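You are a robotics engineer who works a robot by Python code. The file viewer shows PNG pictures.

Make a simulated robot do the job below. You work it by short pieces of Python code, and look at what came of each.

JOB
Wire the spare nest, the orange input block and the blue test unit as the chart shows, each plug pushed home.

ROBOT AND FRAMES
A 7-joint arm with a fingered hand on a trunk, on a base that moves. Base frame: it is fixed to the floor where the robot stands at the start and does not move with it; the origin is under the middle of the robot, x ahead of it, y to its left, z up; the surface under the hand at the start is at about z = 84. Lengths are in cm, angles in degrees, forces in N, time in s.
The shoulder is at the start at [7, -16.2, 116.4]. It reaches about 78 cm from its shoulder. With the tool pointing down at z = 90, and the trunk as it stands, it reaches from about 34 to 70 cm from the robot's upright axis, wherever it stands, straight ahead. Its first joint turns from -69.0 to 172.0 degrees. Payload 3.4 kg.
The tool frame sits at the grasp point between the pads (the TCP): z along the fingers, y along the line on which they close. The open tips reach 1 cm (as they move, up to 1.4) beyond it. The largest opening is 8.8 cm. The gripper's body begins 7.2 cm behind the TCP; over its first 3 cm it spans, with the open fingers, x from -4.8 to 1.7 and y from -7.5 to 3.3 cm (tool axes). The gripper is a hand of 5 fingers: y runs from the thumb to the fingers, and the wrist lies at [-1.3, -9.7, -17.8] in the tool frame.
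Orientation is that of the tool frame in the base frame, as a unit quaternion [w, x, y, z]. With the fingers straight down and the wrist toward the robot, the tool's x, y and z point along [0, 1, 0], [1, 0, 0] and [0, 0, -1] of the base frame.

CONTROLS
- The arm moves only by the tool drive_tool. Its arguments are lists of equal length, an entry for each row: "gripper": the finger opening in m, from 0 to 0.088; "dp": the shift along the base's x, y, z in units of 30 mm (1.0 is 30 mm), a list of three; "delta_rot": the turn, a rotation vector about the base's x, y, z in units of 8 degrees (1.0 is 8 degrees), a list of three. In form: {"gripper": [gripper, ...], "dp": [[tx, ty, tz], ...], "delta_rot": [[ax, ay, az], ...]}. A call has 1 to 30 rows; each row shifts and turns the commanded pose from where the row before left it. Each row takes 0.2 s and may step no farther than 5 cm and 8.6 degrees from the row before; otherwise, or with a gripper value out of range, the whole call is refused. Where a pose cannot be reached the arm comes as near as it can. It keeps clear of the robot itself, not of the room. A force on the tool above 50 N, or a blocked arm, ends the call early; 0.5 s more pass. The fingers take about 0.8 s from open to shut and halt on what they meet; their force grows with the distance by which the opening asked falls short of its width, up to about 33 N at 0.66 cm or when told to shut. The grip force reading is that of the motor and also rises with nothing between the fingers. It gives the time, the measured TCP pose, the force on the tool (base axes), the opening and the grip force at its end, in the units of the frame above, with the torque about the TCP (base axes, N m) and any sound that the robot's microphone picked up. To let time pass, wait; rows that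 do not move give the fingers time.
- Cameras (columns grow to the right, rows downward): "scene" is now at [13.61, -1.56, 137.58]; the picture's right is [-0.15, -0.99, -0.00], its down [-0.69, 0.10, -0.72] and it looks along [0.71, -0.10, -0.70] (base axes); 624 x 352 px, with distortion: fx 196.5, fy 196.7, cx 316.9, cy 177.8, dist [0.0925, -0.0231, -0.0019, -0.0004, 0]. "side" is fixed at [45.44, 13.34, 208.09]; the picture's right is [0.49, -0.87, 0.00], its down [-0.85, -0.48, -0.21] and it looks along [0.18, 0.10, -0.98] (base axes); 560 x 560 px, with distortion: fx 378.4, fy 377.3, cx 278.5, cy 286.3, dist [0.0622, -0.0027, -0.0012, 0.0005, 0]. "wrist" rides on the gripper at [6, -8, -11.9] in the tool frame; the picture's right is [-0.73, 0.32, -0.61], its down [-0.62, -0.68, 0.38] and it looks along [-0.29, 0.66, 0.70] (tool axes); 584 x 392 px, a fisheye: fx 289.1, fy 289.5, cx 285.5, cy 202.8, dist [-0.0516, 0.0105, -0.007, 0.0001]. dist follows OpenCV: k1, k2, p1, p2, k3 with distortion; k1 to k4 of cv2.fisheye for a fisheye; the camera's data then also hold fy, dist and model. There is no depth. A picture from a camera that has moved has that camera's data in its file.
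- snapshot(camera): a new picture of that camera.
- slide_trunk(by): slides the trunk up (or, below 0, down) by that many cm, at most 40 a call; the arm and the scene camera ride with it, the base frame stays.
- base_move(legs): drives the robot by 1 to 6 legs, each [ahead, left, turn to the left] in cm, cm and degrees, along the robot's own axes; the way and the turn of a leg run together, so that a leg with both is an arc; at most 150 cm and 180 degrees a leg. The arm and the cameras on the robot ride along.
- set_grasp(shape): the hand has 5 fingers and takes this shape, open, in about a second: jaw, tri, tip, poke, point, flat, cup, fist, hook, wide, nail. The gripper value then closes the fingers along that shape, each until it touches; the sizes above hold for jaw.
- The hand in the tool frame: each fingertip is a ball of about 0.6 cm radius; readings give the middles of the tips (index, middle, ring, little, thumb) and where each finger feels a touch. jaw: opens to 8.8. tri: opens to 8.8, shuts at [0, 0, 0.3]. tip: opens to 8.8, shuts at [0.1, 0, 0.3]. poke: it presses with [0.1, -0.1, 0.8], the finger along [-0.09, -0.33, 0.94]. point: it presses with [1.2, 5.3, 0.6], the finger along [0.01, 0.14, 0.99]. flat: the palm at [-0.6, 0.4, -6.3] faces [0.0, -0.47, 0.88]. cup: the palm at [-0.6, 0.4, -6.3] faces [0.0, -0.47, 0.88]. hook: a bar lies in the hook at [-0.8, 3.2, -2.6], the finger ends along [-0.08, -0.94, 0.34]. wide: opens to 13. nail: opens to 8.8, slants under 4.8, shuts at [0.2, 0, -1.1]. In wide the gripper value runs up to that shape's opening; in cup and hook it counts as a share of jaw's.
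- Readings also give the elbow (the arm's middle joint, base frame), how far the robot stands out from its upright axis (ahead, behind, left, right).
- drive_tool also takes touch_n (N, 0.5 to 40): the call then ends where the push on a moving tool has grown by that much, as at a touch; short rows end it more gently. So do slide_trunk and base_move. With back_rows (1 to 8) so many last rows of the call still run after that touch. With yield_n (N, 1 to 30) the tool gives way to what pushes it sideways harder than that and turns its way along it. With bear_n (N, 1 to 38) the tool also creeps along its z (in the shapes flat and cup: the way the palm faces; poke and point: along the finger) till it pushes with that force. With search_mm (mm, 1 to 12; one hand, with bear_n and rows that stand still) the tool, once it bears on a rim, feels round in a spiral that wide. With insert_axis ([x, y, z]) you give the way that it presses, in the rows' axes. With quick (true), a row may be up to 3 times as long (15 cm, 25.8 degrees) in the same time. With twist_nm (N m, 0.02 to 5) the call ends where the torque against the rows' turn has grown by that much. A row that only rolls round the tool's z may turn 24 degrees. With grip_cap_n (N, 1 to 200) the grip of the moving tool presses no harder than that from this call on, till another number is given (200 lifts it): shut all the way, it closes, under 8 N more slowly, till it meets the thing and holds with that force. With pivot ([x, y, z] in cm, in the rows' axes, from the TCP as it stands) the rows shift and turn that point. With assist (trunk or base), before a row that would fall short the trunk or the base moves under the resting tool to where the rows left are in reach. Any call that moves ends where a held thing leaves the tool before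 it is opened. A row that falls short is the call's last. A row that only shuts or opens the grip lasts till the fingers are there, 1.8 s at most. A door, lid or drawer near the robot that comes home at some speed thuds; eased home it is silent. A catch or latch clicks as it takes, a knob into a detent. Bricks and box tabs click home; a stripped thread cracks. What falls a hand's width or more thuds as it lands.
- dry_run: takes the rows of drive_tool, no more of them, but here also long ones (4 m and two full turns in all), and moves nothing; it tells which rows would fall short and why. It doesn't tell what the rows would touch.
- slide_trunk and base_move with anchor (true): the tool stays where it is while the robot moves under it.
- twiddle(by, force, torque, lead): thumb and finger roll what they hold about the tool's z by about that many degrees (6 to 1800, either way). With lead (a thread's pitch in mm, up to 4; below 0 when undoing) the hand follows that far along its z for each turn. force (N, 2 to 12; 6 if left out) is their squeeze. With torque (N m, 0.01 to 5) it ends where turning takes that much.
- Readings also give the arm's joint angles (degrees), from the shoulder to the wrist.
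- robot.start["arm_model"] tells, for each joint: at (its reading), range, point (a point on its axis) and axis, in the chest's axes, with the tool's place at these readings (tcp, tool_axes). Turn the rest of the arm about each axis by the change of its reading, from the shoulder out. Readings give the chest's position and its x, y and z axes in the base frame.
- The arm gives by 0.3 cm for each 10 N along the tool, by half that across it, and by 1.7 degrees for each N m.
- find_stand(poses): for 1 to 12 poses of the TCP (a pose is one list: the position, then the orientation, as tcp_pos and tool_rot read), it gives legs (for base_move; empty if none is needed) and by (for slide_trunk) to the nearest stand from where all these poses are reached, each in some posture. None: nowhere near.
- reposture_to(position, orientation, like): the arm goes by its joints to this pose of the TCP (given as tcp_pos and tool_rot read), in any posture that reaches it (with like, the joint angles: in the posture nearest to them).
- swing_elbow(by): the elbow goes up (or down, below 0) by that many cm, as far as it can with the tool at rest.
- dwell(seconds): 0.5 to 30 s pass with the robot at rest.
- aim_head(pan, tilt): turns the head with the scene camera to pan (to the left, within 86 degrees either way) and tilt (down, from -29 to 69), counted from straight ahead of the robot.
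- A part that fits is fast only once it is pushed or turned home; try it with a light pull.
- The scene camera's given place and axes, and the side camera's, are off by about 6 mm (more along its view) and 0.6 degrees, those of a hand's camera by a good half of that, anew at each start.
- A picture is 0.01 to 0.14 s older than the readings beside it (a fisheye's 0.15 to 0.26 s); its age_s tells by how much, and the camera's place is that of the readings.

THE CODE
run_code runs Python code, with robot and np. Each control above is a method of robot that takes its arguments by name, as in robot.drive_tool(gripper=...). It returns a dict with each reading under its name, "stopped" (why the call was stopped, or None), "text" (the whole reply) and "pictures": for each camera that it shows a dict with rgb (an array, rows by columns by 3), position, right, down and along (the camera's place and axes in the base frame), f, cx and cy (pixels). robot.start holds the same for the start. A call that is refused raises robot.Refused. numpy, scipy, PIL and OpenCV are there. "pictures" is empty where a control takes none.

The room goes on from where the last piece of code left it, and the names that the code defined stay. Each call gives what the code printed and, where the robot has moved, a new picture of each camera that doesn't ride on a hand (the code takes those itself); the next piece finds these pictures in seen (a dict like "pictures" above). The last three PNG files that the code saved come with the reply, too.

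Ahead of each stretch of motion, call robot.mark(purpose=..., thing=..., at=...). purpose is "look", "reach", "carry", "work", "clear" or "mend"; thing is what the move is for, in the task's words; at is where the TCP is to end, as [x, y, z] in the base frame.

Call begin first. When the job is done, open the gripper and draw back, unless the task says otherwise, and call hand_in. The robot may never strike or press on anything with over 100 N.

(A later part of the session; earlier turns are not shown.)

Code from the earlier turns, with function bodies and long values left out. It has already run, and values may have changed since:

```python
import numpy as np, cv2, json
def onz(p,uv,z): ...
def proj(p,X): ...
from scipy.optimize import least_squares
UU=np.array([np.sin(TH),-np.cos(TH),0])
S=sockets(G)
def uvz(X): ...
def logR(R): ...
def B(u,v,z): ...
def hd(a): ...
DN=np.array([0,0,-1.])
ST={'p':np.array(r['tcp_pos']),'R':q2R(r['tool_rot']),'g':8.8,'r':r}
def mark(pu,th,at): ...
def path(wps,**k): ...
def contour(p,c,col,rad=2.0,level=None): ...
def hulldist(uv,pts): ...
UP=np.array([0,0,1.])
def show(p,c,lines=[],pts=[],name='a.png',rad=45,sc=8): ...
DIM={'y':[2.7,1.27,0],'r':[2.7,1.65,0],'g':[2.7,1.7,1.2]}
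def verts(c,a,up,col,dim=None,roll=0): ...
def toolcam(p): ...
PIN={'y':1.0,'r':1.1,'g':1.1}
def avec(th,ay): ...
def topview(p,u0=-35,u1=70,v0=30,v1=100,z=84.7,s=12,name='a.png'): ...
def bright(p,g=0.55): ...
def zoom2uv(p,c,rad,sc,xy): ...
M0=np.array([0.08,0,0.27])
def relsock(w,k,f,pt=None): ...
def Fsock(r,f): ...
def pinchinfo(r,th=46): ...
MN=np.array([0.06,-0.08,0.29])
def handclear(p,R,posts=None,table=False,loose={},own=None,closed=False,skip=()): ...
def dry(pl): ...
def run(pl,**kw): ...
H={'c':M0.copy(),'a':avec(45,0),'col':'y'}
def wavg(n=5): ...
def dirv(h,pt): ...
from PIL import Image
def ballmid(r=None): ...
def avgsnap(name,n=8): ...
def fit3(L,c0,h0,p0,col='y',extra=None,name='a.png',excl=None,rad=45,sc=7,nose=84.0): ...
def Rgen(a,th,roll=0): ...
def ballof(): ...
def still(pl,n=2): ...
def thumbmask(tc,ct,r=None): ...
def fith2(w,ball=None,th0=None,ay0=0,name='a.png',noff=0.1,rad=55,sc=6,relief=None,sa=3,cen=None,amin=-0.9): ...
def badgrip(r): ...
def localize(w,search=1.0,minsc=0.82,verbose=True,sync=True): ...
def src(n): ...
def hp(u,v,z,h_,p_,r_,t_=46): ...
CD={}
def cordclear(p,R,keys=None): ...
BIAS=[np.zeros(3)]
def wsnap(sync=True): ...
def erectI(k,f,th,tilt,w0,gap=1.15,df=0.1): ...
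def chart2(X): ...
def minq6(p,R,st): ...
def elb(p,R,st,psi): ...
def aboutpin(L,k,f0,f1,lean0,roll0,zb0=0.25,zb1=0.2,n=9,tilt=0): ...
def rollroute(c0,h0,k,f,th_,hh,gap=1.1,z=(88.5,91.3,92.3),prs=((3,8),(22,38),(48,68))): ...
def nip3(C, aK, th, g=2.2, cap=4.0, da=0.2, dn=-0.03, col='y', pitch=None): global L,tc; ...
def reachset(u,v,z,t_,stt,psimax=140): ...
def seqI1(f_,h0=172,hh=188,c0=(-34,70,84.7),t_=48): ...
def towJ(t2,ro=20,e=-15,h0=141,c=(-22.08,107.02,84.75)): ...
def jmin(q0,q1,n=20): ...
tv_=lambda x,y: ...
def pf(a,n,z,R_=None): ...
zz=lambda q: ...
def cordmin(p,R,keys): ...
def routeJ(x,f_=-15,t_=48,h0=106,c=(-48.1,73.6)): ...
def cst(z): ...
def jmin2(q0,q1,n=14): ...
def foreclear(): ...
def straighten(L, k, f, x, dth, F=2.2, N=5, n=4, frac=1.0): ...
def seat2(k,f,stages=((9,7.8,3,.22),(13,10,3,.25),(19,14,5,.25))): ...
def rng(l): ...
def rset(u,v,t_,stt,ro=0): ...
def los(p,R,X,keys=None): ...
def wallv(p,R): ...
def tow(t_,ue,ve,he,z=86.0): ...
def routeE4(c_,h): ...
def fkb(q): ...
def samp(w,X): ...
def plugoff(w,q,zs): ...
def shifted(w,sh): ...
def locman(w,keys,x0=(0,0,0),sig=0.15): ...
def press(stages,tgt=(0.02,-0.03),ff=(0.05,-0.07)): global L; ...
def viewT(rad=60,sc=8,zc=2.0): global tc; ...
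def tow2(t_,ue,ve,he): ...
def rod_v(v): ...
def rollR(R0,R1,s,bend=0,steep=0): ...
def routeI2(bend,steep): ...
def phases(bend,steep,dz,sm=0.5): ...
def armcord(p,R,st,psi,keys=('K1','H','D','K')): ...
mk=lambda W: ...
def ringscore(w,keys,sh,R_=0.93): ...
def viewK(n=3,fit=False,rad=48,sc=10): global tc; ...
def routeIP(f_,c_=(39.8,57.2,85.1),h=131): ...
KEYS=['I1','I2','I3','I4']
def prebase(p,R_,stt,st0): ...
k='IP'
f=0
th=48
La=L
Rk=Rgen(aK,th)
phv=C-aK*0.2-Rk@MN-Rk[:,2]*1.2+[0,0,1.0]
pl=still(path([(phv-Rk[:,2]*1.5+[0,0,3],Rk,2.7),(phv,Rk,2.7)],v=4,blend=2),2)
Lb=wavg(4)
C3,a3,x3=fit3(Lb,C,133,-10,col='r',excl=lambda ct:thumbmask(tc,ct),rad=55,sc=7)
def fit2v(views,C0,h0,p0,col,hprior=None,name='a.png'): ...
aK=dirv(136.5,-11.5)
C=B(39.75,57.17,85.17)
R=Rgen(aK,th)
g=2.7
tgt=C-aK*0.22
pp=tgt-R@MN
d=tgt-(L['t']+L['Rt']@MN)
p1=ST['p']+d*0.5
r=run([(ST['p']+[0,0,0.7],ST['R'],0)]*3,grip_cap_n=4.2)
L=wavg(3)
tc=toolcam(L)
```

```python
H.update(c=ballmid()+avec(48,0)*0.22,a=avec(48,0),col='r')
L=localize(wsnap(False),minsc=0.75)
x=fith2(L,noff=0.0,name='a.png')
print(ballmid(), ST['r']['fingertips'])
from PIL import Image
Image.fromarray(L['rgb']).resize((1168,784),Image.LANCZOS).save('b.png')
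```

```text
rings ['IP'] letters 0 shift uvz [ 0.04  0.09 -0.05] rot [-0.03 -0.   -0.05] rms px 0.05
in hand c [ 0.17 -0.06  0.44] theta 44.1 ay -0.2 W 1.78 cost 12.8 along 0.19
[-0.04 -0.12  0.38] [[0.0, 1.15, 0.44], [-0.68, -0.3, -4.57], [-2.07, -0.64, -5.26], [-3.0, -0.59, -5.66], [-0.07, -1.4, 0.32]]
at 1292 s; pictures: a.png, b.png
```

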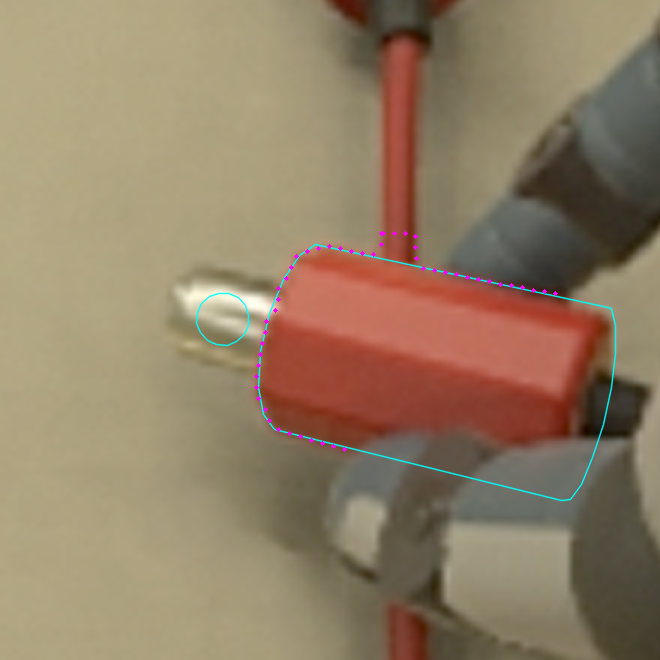

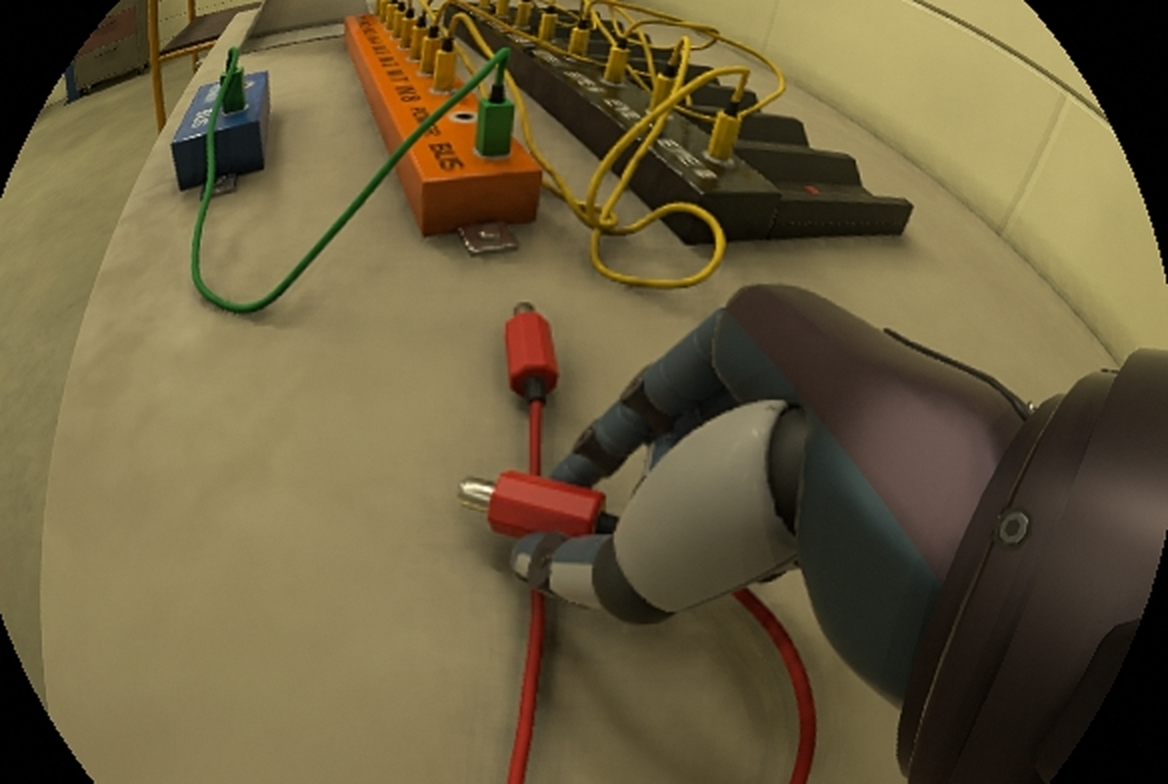

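```python
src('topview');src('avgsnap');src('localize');print(BIAS, KEYS, CD.keys())
s1=avgsnap('side',4);s2=avgsnap('scene',4)
Image.fromarray(s1['rgb']).resize((1120,1120),Image.LANCZOS).save('a.png')
Image.fromarray(s2['rgb']).resize((1248,704),Image.LANCZOS).save('b.png')
```

```text
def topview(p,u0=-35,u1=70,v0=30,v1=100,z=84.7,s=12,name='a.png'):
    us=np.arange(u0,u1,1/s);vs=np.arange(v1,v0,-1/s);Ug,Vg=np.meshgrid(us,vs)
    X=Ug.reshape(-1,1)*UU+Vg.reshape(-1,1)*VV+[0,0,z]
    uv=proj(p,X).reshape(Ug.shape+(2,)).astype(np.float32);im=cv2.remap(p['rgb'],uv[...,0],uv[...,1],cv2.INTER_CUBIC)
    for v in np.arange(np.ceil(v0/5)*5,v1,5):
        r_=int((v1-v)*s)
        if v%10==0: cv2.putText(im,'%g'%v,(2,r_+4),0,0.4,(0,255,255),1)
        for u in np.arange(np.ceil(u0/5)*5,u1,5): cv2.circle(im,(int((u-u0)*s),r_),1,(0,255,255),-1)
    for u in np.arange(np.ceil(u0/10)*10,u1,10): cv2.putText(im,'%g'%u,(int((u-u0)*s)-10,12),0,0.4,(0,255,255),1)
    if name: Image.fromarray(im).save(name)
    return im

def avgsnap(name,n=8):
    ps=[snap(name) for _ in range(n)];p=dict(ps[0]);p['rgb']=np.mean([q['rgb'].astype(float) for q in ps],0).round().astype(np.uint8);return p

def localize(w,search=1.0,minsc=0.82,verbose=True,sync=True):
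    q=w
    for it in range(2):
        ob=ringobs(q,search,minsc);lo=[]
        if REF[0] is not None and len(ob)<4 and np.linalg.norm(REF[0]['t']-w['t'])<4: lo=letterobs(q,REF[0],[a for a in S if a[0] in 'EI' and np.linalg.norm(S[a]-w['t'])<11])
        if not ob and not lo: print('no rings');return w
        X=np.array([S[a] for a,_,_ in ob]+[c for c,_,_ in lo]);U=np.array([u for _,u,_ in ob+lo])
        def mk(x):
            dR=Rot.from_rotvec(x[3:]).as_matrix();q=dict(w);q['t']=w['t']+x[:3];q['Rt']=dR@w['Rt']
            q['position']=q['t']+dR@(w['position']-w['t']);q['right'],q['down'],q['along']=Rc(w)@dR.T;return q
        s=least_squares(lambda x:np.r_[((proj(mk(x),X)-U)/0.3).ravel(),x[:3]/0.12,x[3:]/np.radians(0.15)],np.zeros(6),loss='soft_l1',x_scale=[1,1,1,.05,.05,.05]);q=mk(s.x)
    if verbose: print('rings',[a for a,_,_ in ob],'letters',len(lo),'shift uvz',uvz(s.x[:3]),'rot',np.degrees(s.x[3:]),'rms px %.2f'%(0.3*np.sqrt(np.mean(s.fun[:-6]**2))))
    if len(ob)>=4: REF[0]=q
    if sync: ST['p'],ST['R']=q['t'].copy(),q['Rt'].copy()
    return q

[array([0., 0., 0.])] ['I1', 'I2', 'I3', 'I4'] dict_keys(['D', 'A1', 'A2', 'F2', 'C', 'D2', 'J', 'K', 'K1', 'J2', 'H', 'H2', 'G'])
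at 1292 s; pictures: a.png, b.png
```

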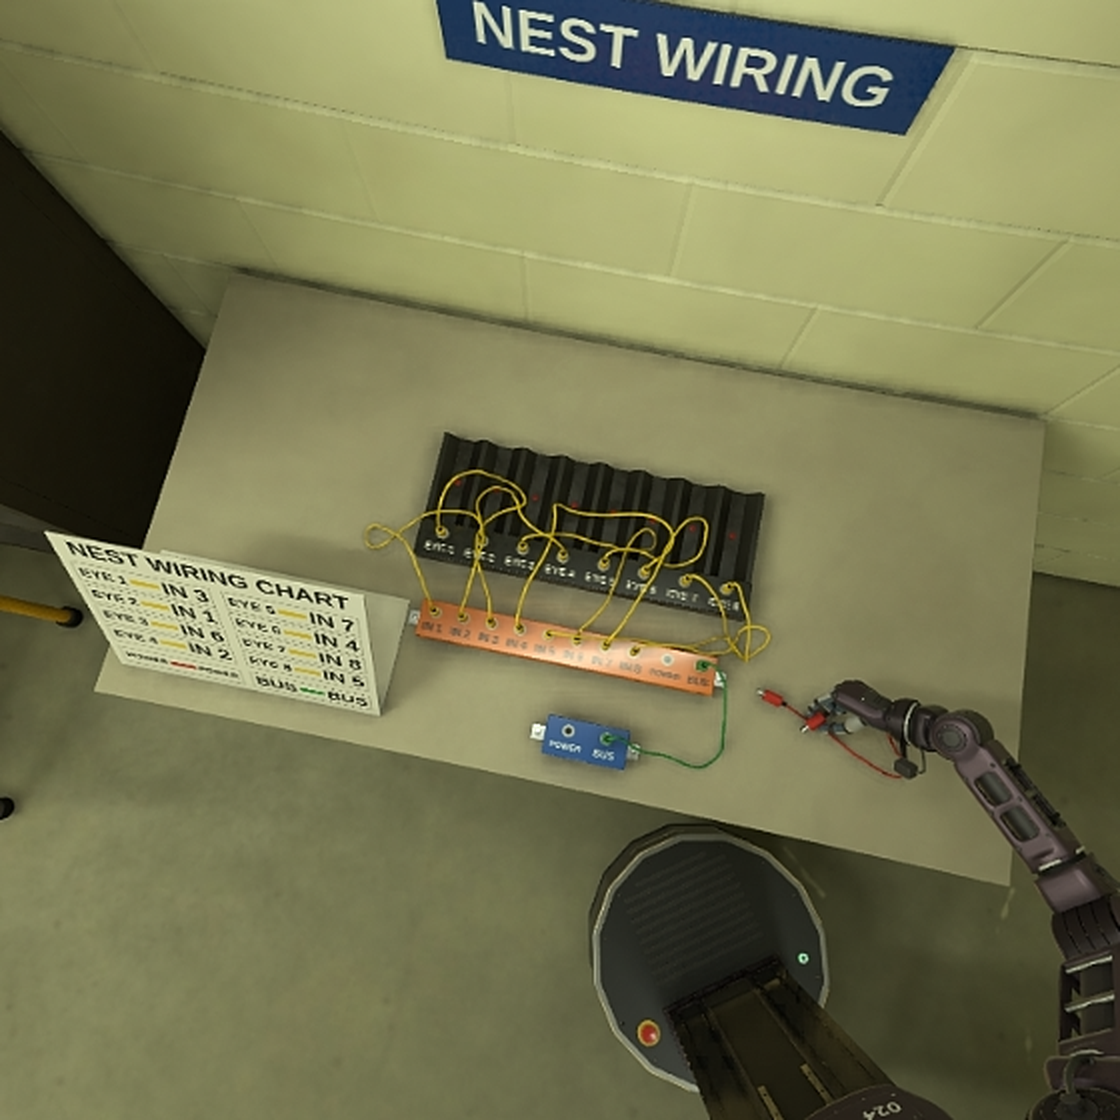

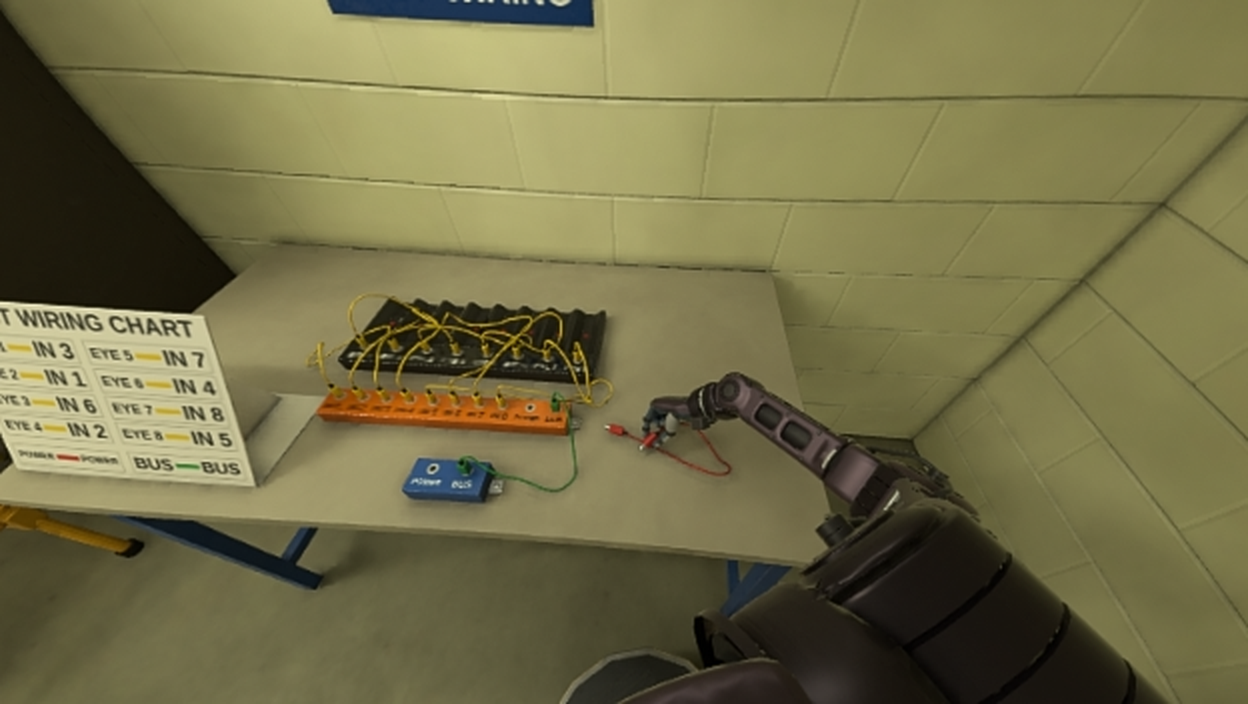

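```python
Href=(H['c'].copy(),H['a'].copy());xh=x.copy()
topview(s1,u0=-5,u1=65,v0=38,v1=80,z=84.4,s=14,name='a.png')
c_=uvz(ST['p']+ST['R']@M0);print(c_,M0,MN)
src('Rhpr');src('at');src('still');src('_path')
ws=routeIP(0,c_,136.5)
print(np.degrees(np.linalg.norm(logR(hp(*c_,136.5,11.5,0,48)[1]@ST['R'].T))),np.degrees(np.linalg.norm(logR(hp(*c_,136.5,-11.5,0,48)[1]@ST['R'].T))))
for p_,R_ in ws: print(uvz(p_),'a',uvz(R_@H['a']),handclear(p_,R_,closed=True),cordclear(p_,R_,['G']))
```

```text
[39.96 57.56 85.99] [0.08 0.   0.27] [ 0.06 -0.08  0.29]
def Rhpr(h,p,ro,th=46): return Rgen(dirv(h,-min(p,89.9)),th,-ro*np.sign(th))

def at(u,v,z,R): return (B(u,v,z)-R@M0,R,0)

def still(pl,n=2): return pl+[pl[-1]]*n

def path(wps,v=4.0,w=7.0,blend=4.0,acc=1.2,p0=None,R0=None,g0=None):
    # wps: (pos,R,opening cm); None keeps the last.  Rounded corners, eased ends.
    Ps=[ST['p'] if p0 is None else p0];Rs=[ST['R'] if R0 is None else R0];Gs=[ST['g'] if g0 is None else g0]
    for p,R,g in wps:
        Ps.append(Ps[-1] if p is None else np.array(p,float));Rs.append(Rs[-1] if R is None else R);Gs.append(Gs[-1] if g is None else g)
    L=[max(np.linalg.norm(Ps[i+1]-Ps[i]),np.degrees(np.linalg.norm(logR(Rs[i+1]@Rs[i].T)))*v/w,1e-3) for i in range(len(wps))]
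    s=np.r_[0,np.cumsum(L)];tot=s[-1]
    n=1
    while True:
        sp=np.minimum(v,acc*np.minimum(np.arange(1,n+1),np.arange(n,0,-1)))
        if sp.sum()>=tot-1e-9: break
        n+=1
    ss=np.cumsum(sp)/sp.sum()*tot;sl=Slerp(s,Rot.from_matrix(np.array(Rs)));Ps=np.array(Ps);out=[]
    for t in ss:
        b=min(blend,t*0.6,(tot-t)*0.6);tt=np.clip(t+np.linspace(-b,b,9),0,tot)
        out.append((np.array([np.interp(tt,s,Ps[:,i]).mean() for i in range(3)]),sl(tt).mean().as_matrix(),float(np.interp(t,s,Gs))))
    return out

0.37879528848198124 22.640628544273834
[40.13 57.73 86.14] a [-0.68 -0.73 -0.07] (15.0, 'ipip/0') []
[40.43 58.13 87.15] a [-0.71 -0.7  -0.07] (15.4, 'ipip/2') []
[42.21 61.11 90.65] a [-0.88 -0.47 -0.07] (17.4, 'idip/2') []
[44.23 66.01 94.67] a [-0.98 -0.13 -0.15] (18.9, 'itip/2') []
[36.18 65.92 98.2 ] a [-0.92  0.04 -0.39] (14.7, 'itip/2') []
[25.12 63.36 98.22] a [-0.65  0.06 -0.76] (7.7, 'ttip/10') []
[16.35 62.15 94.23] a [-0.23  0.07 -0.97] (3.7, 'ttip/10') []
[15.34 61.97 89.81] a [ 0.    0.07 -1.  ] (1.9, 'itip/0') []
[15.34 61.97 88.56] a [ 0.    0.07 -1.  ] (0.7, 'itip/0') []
at 1292 s; pictures: a.png
```

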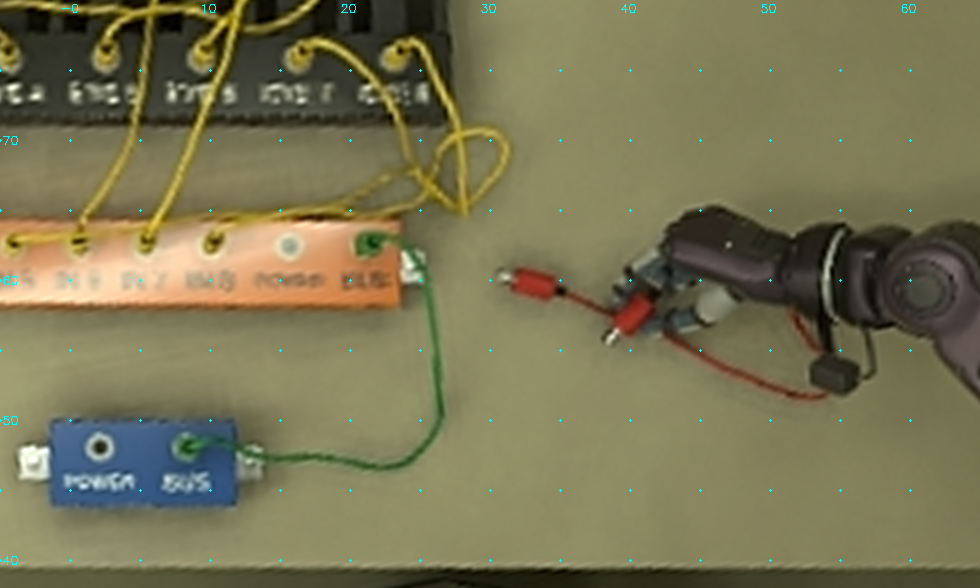

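```python
W=[(40.4,58.3,87.6,133,11,0),(42,61,90.7,118,8,2),(43.5,65,94.5,98,8,10),(36,64.8,98,90,20,35),(25,62.6,98,90,48,68),(16.3,62.2,94,90,76,87)]
ws=[hp(*w_,48) for w_ in W]
pl,ph,Rh=erectI(k,f,46,0,ws,gap=1.55)
print(len(pl),uvz(ph),dry(pl))
print([handclear(p_,R_,closed=True) for p_,R_,_ in pl[-8:]],[cordclear(p_,R_,['G']) for p_,R_,_ in pl[-12:]])
if dry(pl):
    mark('carry','red plug to POWER on the orange block',ph)
    r=run(pl,grip_cap_n=4.5);pinchinfo(r,th);print(badgrip(r))
    L=localize(wavg(3),minsc=0.75);tc=toolcam(L)
    Image.fromarray(L['rgb']).resize((1168,784),Image.LANCZOS).save('b.png')
    show(bright(tc,0.75),M0+avec(46,0)*1.2,[],[],'a.png',rad=55,sc=8)
```

```text
22 [15.27 61.95 91.15] True
[(6.1, 'ttip/10'), (4.5, 'ttip/10'), (3.6, 'ttip/10'), (3.6, 'ttip/10'), (3.3, 'ttip/10'), (3.1, 'tip/10'), (2.7, 'idip/19'), (2.7, 'idip/19')] [[], [], [], [], [], [], [], [], [], [], [], []]
t 1296.3 uvz [15.23 61.93 91.23] err [-0.03  0.03  0.08] [-0.06  0.02  0.07] F [0.7, 0.2, -0.1] open 1.17 4.5 q [ 32.  20. -50.  78.  -1. -40. -14.] stop None
   | touch: [[-0.02, 0.83, 0.3], -, -, -, [-0.04, -0.94, 0.31]]
   | joints allow a turn about the tool's z of: [50.0, -100.0]
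   index centre f 0.18 y 1.15 a 0.05 contact-centre f -0.09 y -0.32 a -0.11
   thumb centre f 0.14 y -1.40 a -0.08 contact-centre f -0.03 y 0.46 a 0.02
False
rings ['IP'] letters 0 shift uvz [-0.04 -0.11 -0.21] rot [ 0.    0.01 -0.  ] rms px 0.03
at 1296 s; pictures: scene, side, b.png, a.png
```

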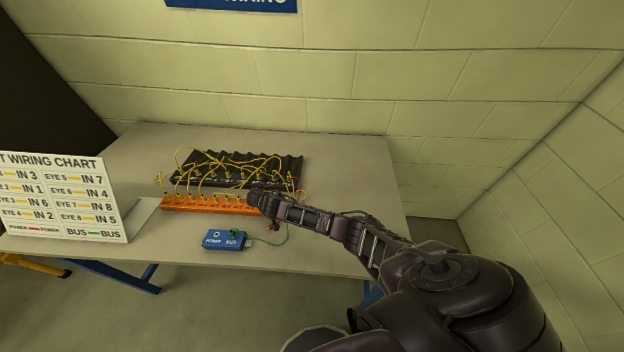

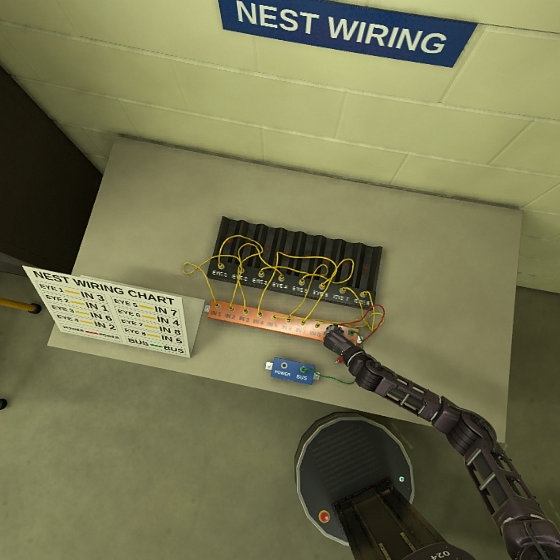

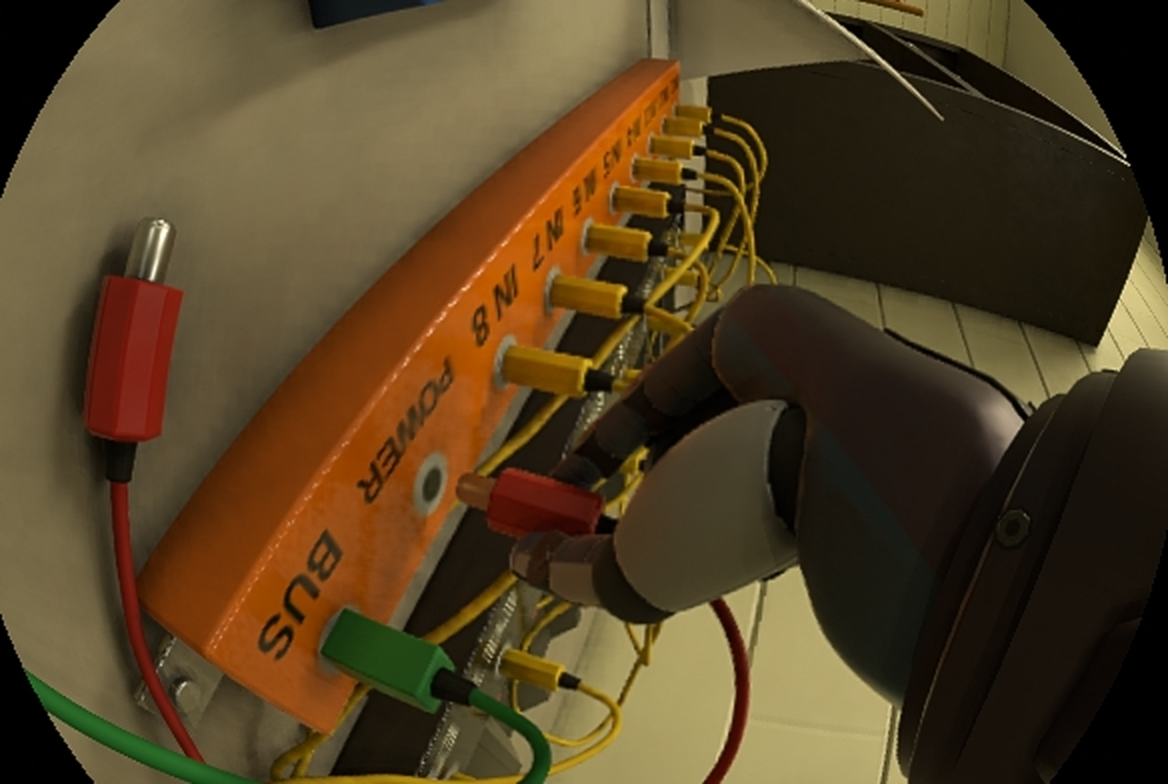

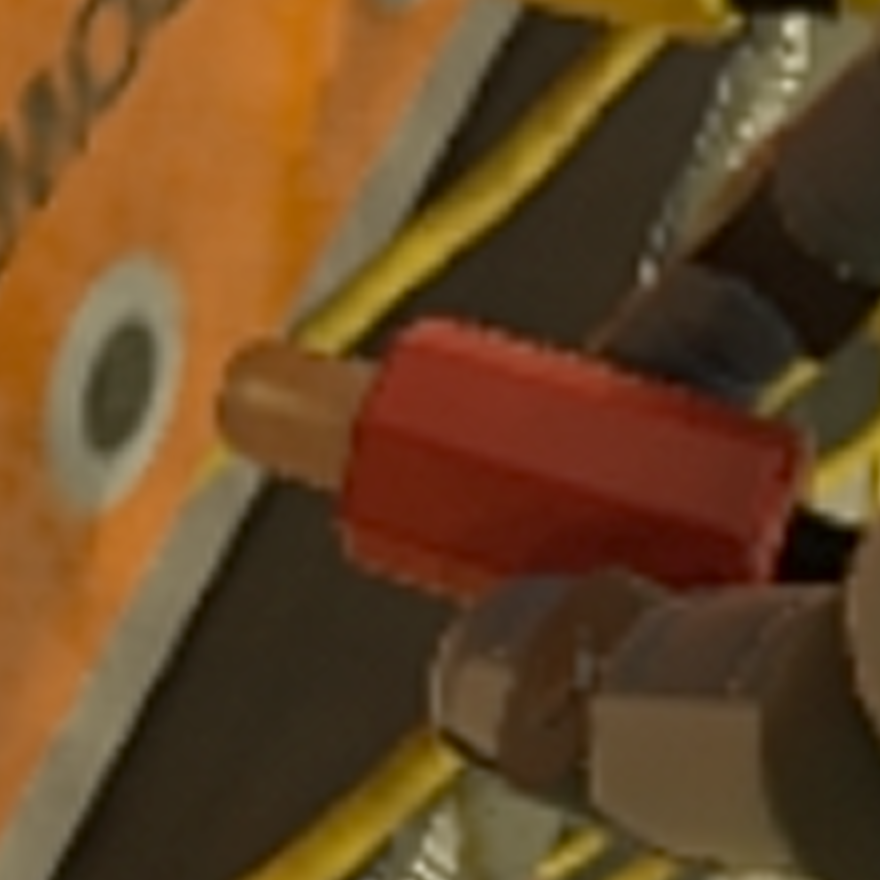

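```python
s1=avgsnap('side',6);s2=avgsnap('scene',6)
topview(s1,u0=-5,u1=50,v0=38,v1=80,z=86,s=18,name='a.png')
show(bright(s2,0.7),B(22,58,87),[],[],'b.png',rad=50,sc=10)
C1=onz(L,np.array([134,360])/2,84.8);print(uvz(np.ravel(C1)), uvz(np.ravel(onz(L,np.array([157,228])/2,84.8))))
```

```text
[19.85 53.96 84.8 ] [18.14 52.15 84.8 ]
at 1296 s; pictures: a.png, b.png
```

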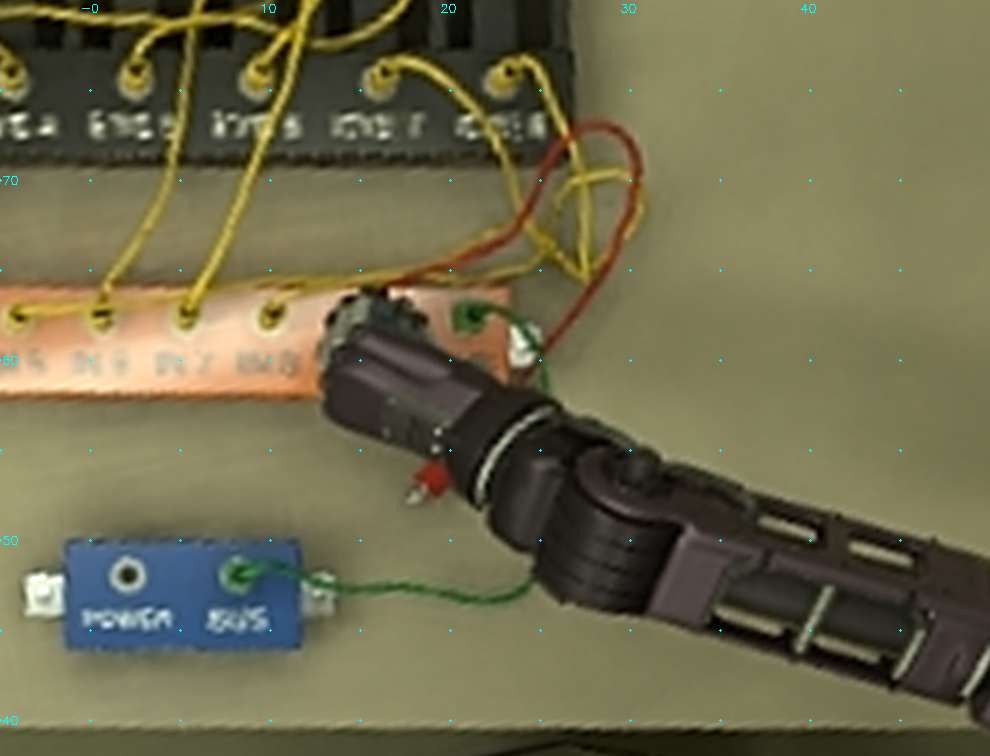

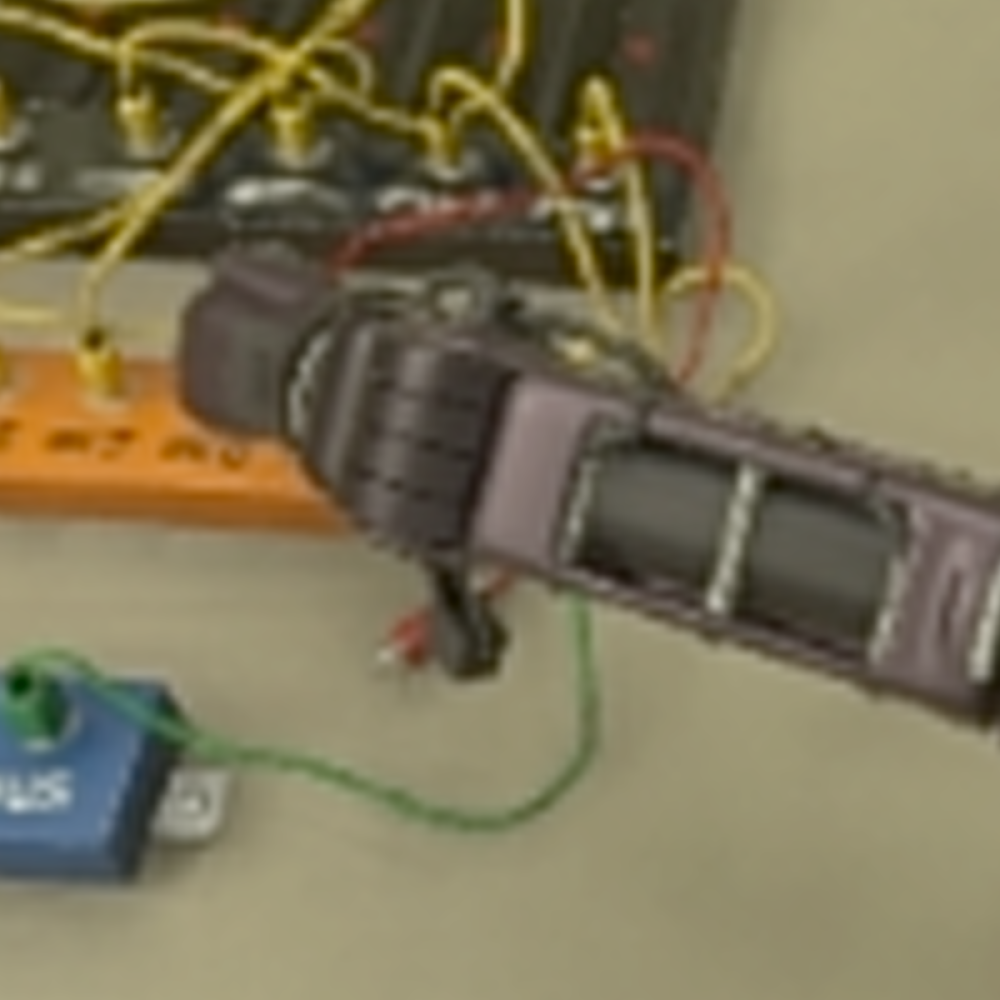

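```python
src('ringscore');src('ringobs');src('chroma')
w=wavg(4);L1=localize(w,minsc=0.75,sync=False);d1=uvz(L1['t']-w['t'])
L2=locman(w,['I8','I7','I6','I5'],x0=d1,sig=0.25)
tc=toolcam(w);x=fith2(w,noff=0.0,name='c.png')
ring=lambda q,r:[S[q]+r*hd(a) for a in range(0,361,15)]
ims=[show(bright(Lx,0.6),S['IP']+[-2*UU[0],-2*UU[1],1.0],[proj(Lx,ring('IP',1.0)),proj(Lx,ring('IP',0.5)),proj(Lx,ring('I8',0.9)),proj(Lx,ring('I7',0.9)),proj(Lx,ring('IB',1.0))],[],None,rad=95,sc=4) for Lx in (L1,L2)]
Image.fromarray(np.hstack(ims)).save('a.png')
for Lx in (L1,L2): print(relsock(Lx,k,f,H['c']+H['a']*(1.35+1.1-0.42)), relsock(Lx,k,f,ballmid()),uvz(Lx['Rt']@H['a']))
```

```text
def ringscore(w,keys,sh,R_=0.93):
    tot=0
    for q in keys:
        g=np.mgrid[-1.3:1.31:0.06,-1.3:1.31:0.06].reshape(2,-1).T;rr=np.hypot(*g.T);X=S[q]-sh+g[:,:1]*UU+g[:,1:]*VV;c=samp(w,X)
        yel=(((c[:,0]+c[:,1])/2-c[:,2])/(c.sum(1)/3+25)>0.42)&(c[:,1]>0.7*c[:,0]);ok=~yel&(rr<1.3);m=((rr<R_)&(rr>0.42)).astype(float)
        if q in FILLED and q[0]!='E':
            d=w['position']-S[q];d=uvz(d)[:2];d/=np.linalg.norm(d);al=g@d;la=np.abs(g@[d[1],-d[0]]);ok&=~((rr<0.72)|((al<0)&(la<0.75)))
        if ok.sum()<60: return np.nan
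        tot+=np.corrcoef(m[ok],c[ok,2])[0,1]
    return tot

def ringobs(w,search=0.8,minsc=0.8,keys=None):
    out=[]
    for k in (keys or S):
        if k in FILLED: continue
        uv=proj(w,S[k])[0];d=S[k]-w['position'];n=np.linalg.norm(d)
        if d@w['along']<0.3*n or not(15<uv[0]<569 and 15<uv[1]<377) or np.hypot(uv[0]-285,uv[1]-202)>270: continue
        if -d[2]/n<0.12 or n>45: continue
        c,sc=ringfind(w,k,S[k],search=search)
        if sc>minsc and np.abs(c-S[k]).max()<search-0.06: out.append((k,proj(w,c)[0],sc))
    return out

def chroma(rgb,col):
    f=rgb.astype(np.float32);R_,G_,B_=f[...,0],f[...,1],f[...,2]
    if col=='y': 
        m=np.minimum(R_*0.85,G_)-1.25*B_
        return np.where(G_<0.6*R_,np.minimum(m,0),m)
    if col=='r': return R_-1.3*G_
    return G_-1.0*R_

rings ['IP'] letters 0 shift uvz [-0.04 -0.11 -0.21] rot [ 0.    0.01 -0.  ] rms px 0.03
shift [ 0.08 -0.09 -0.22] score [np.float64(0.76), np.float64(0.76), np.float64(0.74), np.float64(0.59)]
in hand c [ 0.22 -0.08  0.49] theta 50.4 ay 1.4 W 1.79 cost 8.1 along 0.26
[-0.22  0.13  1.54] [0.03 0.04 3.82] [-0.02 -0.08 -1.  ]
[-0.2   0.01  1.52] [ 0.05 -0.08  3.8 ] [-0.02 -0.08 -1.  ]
at 1296 s; pictures: c.png, a.png
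```

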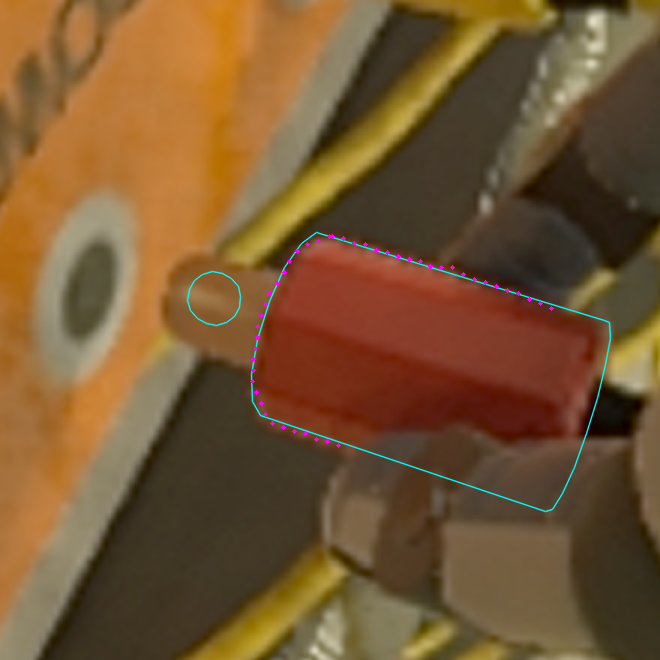

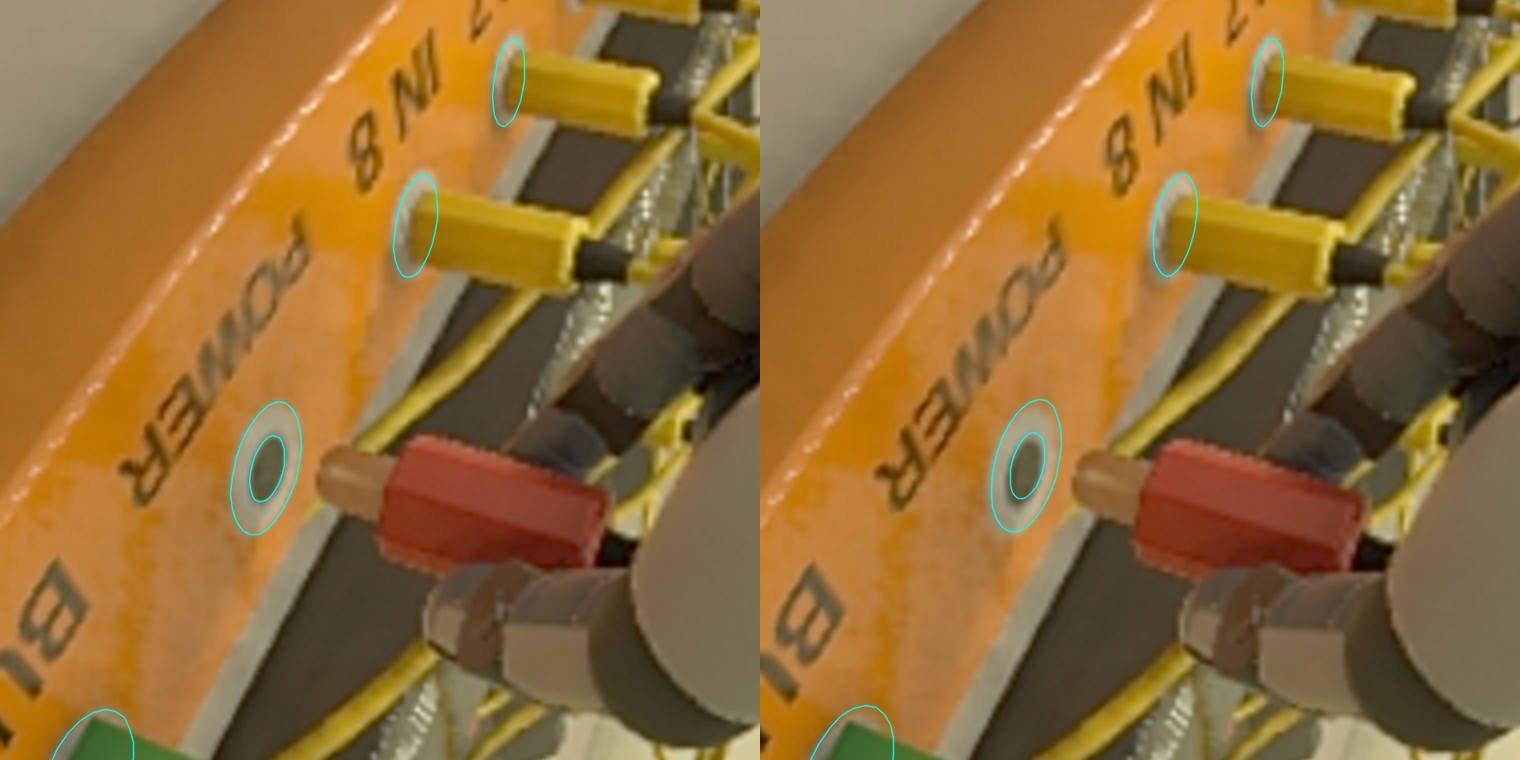

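```python
PIN['r']=1.16
ball=zoom2uv(tc,M0+avec(46,0)*1.2,55,6,(208,299))
x=fith2(w,ball=ball,noff=0.0,name='c.png');Href=(H['c'].copy(),H['a'].copy())
L=L1;ST['p'],ST['R']=L['t'].copy(),L['Rt'].copy()
print(relsock(L,k,f,ballof()),uvz(L['Rt']@H['a']))
def squareto(L,z,frac=1.0,df=0,dy=0):
    aw=L['Rt']@H['a'];ax=np.cross(aw,DN);R1=rod_v(ax*frac)@L['Rt'];p1=S[k]+[0,0,z]+hd(f)*df+hd(f+90)*dy-R1@ballof()
    print('turn',np.degrees(np.linalg.norm(ax))*frac,'shift',uvz(p1-L['t']));return p1,R1
p1,R1=squareto(L,0.62,0.9)
mark('work','push the red plug into POWER on the orange block',p1-[0,0,1.5])
r=run(still(path([(p1,R1,0)],v=0.5,w=2.5),1),grip_cap_n=4.5);pinchinfo(r,th)
w=wavg(4);L=localize(w,minsc=0.7);tc=toolcam(L)
x=fith2(L,noff=0.0,name='c.png');print(relsock(L,k,f,ballof()),uvz(L['Rt']@H['a']))
def viewR(L,name='a.png',rad=48,sc=9):
    bc=L['t']+L['Rt']@ballof();vd=bc-L['position'];vd/=np.linalg.norm(vd);u1=np.cross(vd,UP);u1/=np.linalg.norm(u1);u2=np.cross(vd,u1)
    circ=[bc+0.42*(u1*np.cos(q)+u2*np.sin(q)) for q in np.linspace(0,2*np.pi,25)]
    show(bright(L,0.6),S[k]+[0,0,1.3],[proj(L,ring(k,1.0)),proj(L,ring(k,0.5)),proj(L,np.array(circ))],[proj(L,S[k]+np.outer([0,0.25,0.5,0.75],UP))],name,rad=rad,sc=sc)
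viewR(L)
```

```text
in hand c [ 0.22 -0.08  0.49] theta 49.9 ay 1.2 W 1.79 cost 8.3 along 0.26
[-0.22  0.12  1.31] [-0.02 -0.07 -1.  ]
turn 3.625414306239386 shift [ 0.08  0.05 -0.7 ]
t 1297.2 uvz [15.27 61.99 90.35] err [0.09 0.01 0.02] [-0.27 -0.01  0.01] F [0.4, -0.1, -0.4] open 1.17 4.4 q [ 31.  18. -49.  76.  -7. -39. -13.] stop None
   | touch: [[0.04, 0.73, 0.31], -, -, -, [-0.02, -0.89, 0.31]]
   | joints allow a turn about the tool's z of: [60.0, -100.0]
   index centre f 0.18 y 1.15 a 0.05 contact-centre f -0.12 y -0.42 a -0.06
   thumb centre f 0.14 y -1.40 a -0.08 contact-centre f -0.04 y 0.51 a 0.03
rings ['IP'] letters 0 shift uvz [-0.09 -0.17 -0.18] rot [0.   0.01 0.  ] rms px 0.04
in hand c [ 0.2  -0.08  0.49] theta 47.5 ay 2.3 W 1.79 cost 7.7 along 0.25
[0.   0.17 0.53] [-0.02  0.03 -1.  ]
at 1297 s; pictures: scene, side, c.png, a.png
```

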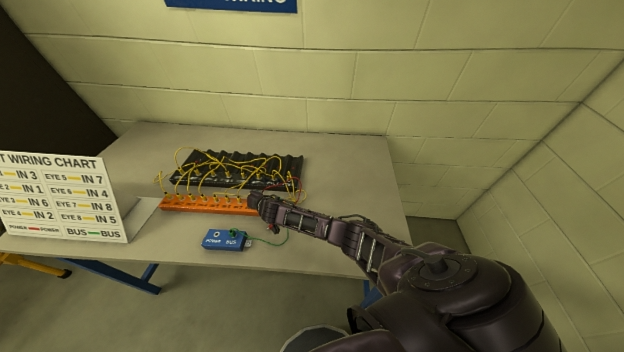

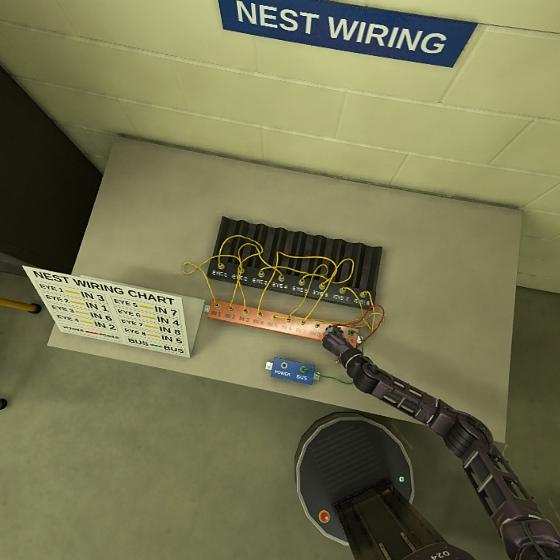

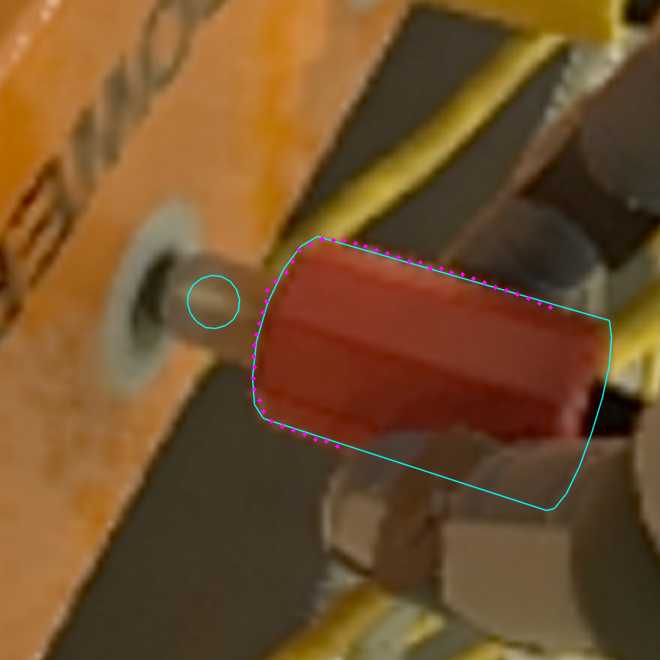

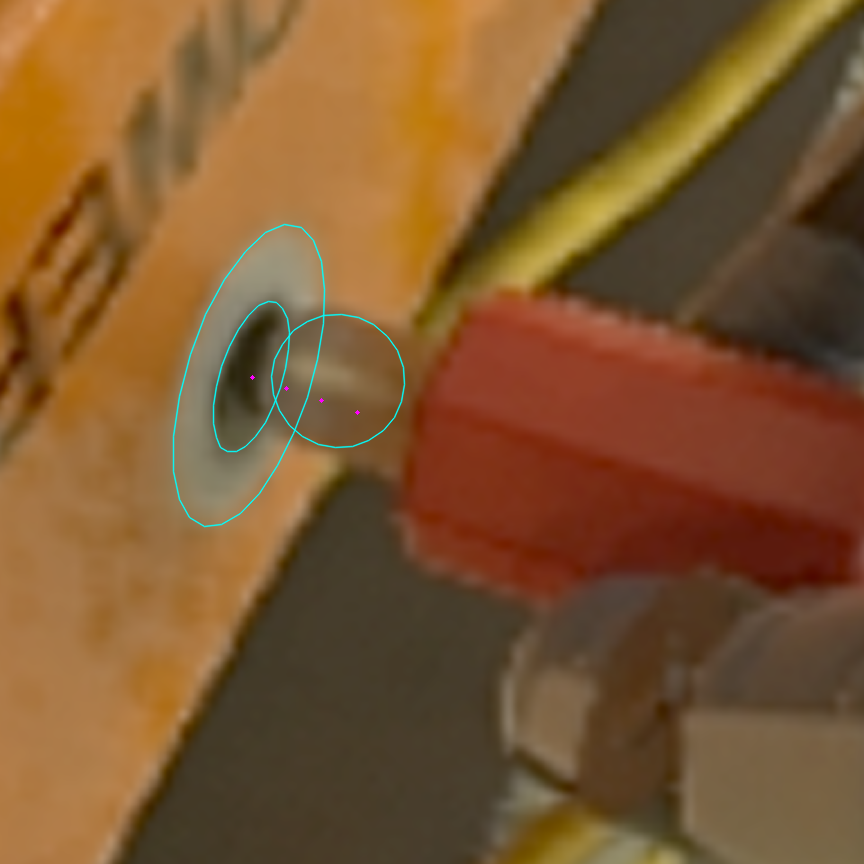

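```python
d=relsock(L,k,f,ballof())
R=ST['R'];p1=ST['p']+hd(f)*0.04+hd(f+90)*-0.16
r=run([(p1-[0,0,0.08],R,0),(p1-[0,0,0.3],R,0),(p1-[0,0,0.5],R,0),(p1-[0,0,0.5],R,0)],bear_n=2,insert_axis=[0,0,-1],grip_cap_n=4.8);pinchinfo(r,th)
BIAS[0]=B(-0.05,-0.14,-0.19)-B(0,0,0);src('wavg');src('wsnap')
KEYS=['I8','I7','I6']
def lookR(n=3):
    global tc
    w=wavg(n);L=locman(w,KEYS,sig=0.12);tc=toolcam(L);ST['p']=L['t'].copy();ST['R']=L['Rt'].copy()
    x=fith2(L,noff=0.0,name=None);print('F',Fsock(ST['r'],f),'ball',relsock(L,k,f,ballof()),'pinch',relsock(L,k,f,ballmid()),'axis',uvz(L['Rt']@H['a']));viewR(L);return L
L=lookR()
```

```text
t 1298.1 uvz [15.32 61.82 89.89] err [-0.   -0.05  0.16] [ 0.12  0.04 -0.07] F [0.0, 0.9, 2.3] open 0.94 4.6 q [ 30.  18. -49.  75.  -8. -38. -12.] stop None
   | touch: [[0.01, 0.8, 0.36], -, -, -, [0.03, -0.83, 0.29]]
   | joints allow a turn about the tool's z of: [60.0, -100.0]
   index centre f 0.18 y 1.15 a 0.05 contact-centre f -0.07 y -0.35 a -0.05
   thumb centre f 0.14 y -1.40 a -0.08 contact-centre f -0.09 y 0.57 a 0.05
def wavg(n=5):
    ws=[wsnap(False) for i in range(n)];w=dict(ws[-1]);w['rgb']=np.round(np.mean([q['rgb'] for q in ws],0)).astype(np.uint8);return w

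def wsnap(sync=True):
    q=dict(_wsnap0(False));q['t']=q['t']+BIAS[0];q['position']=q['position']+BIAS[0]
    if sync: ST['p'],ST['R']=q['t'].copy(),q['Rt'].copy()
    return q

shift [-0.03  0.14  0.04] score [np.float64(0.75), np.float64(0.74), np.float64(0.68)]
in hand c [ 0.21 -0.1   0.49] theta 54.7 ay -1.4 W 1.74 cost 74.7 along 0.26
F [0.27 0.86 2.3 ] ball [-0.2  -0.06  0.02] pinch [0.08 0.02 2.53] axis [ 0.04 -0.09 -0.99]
at 1298 s; pictures: scene, side, a.png
```

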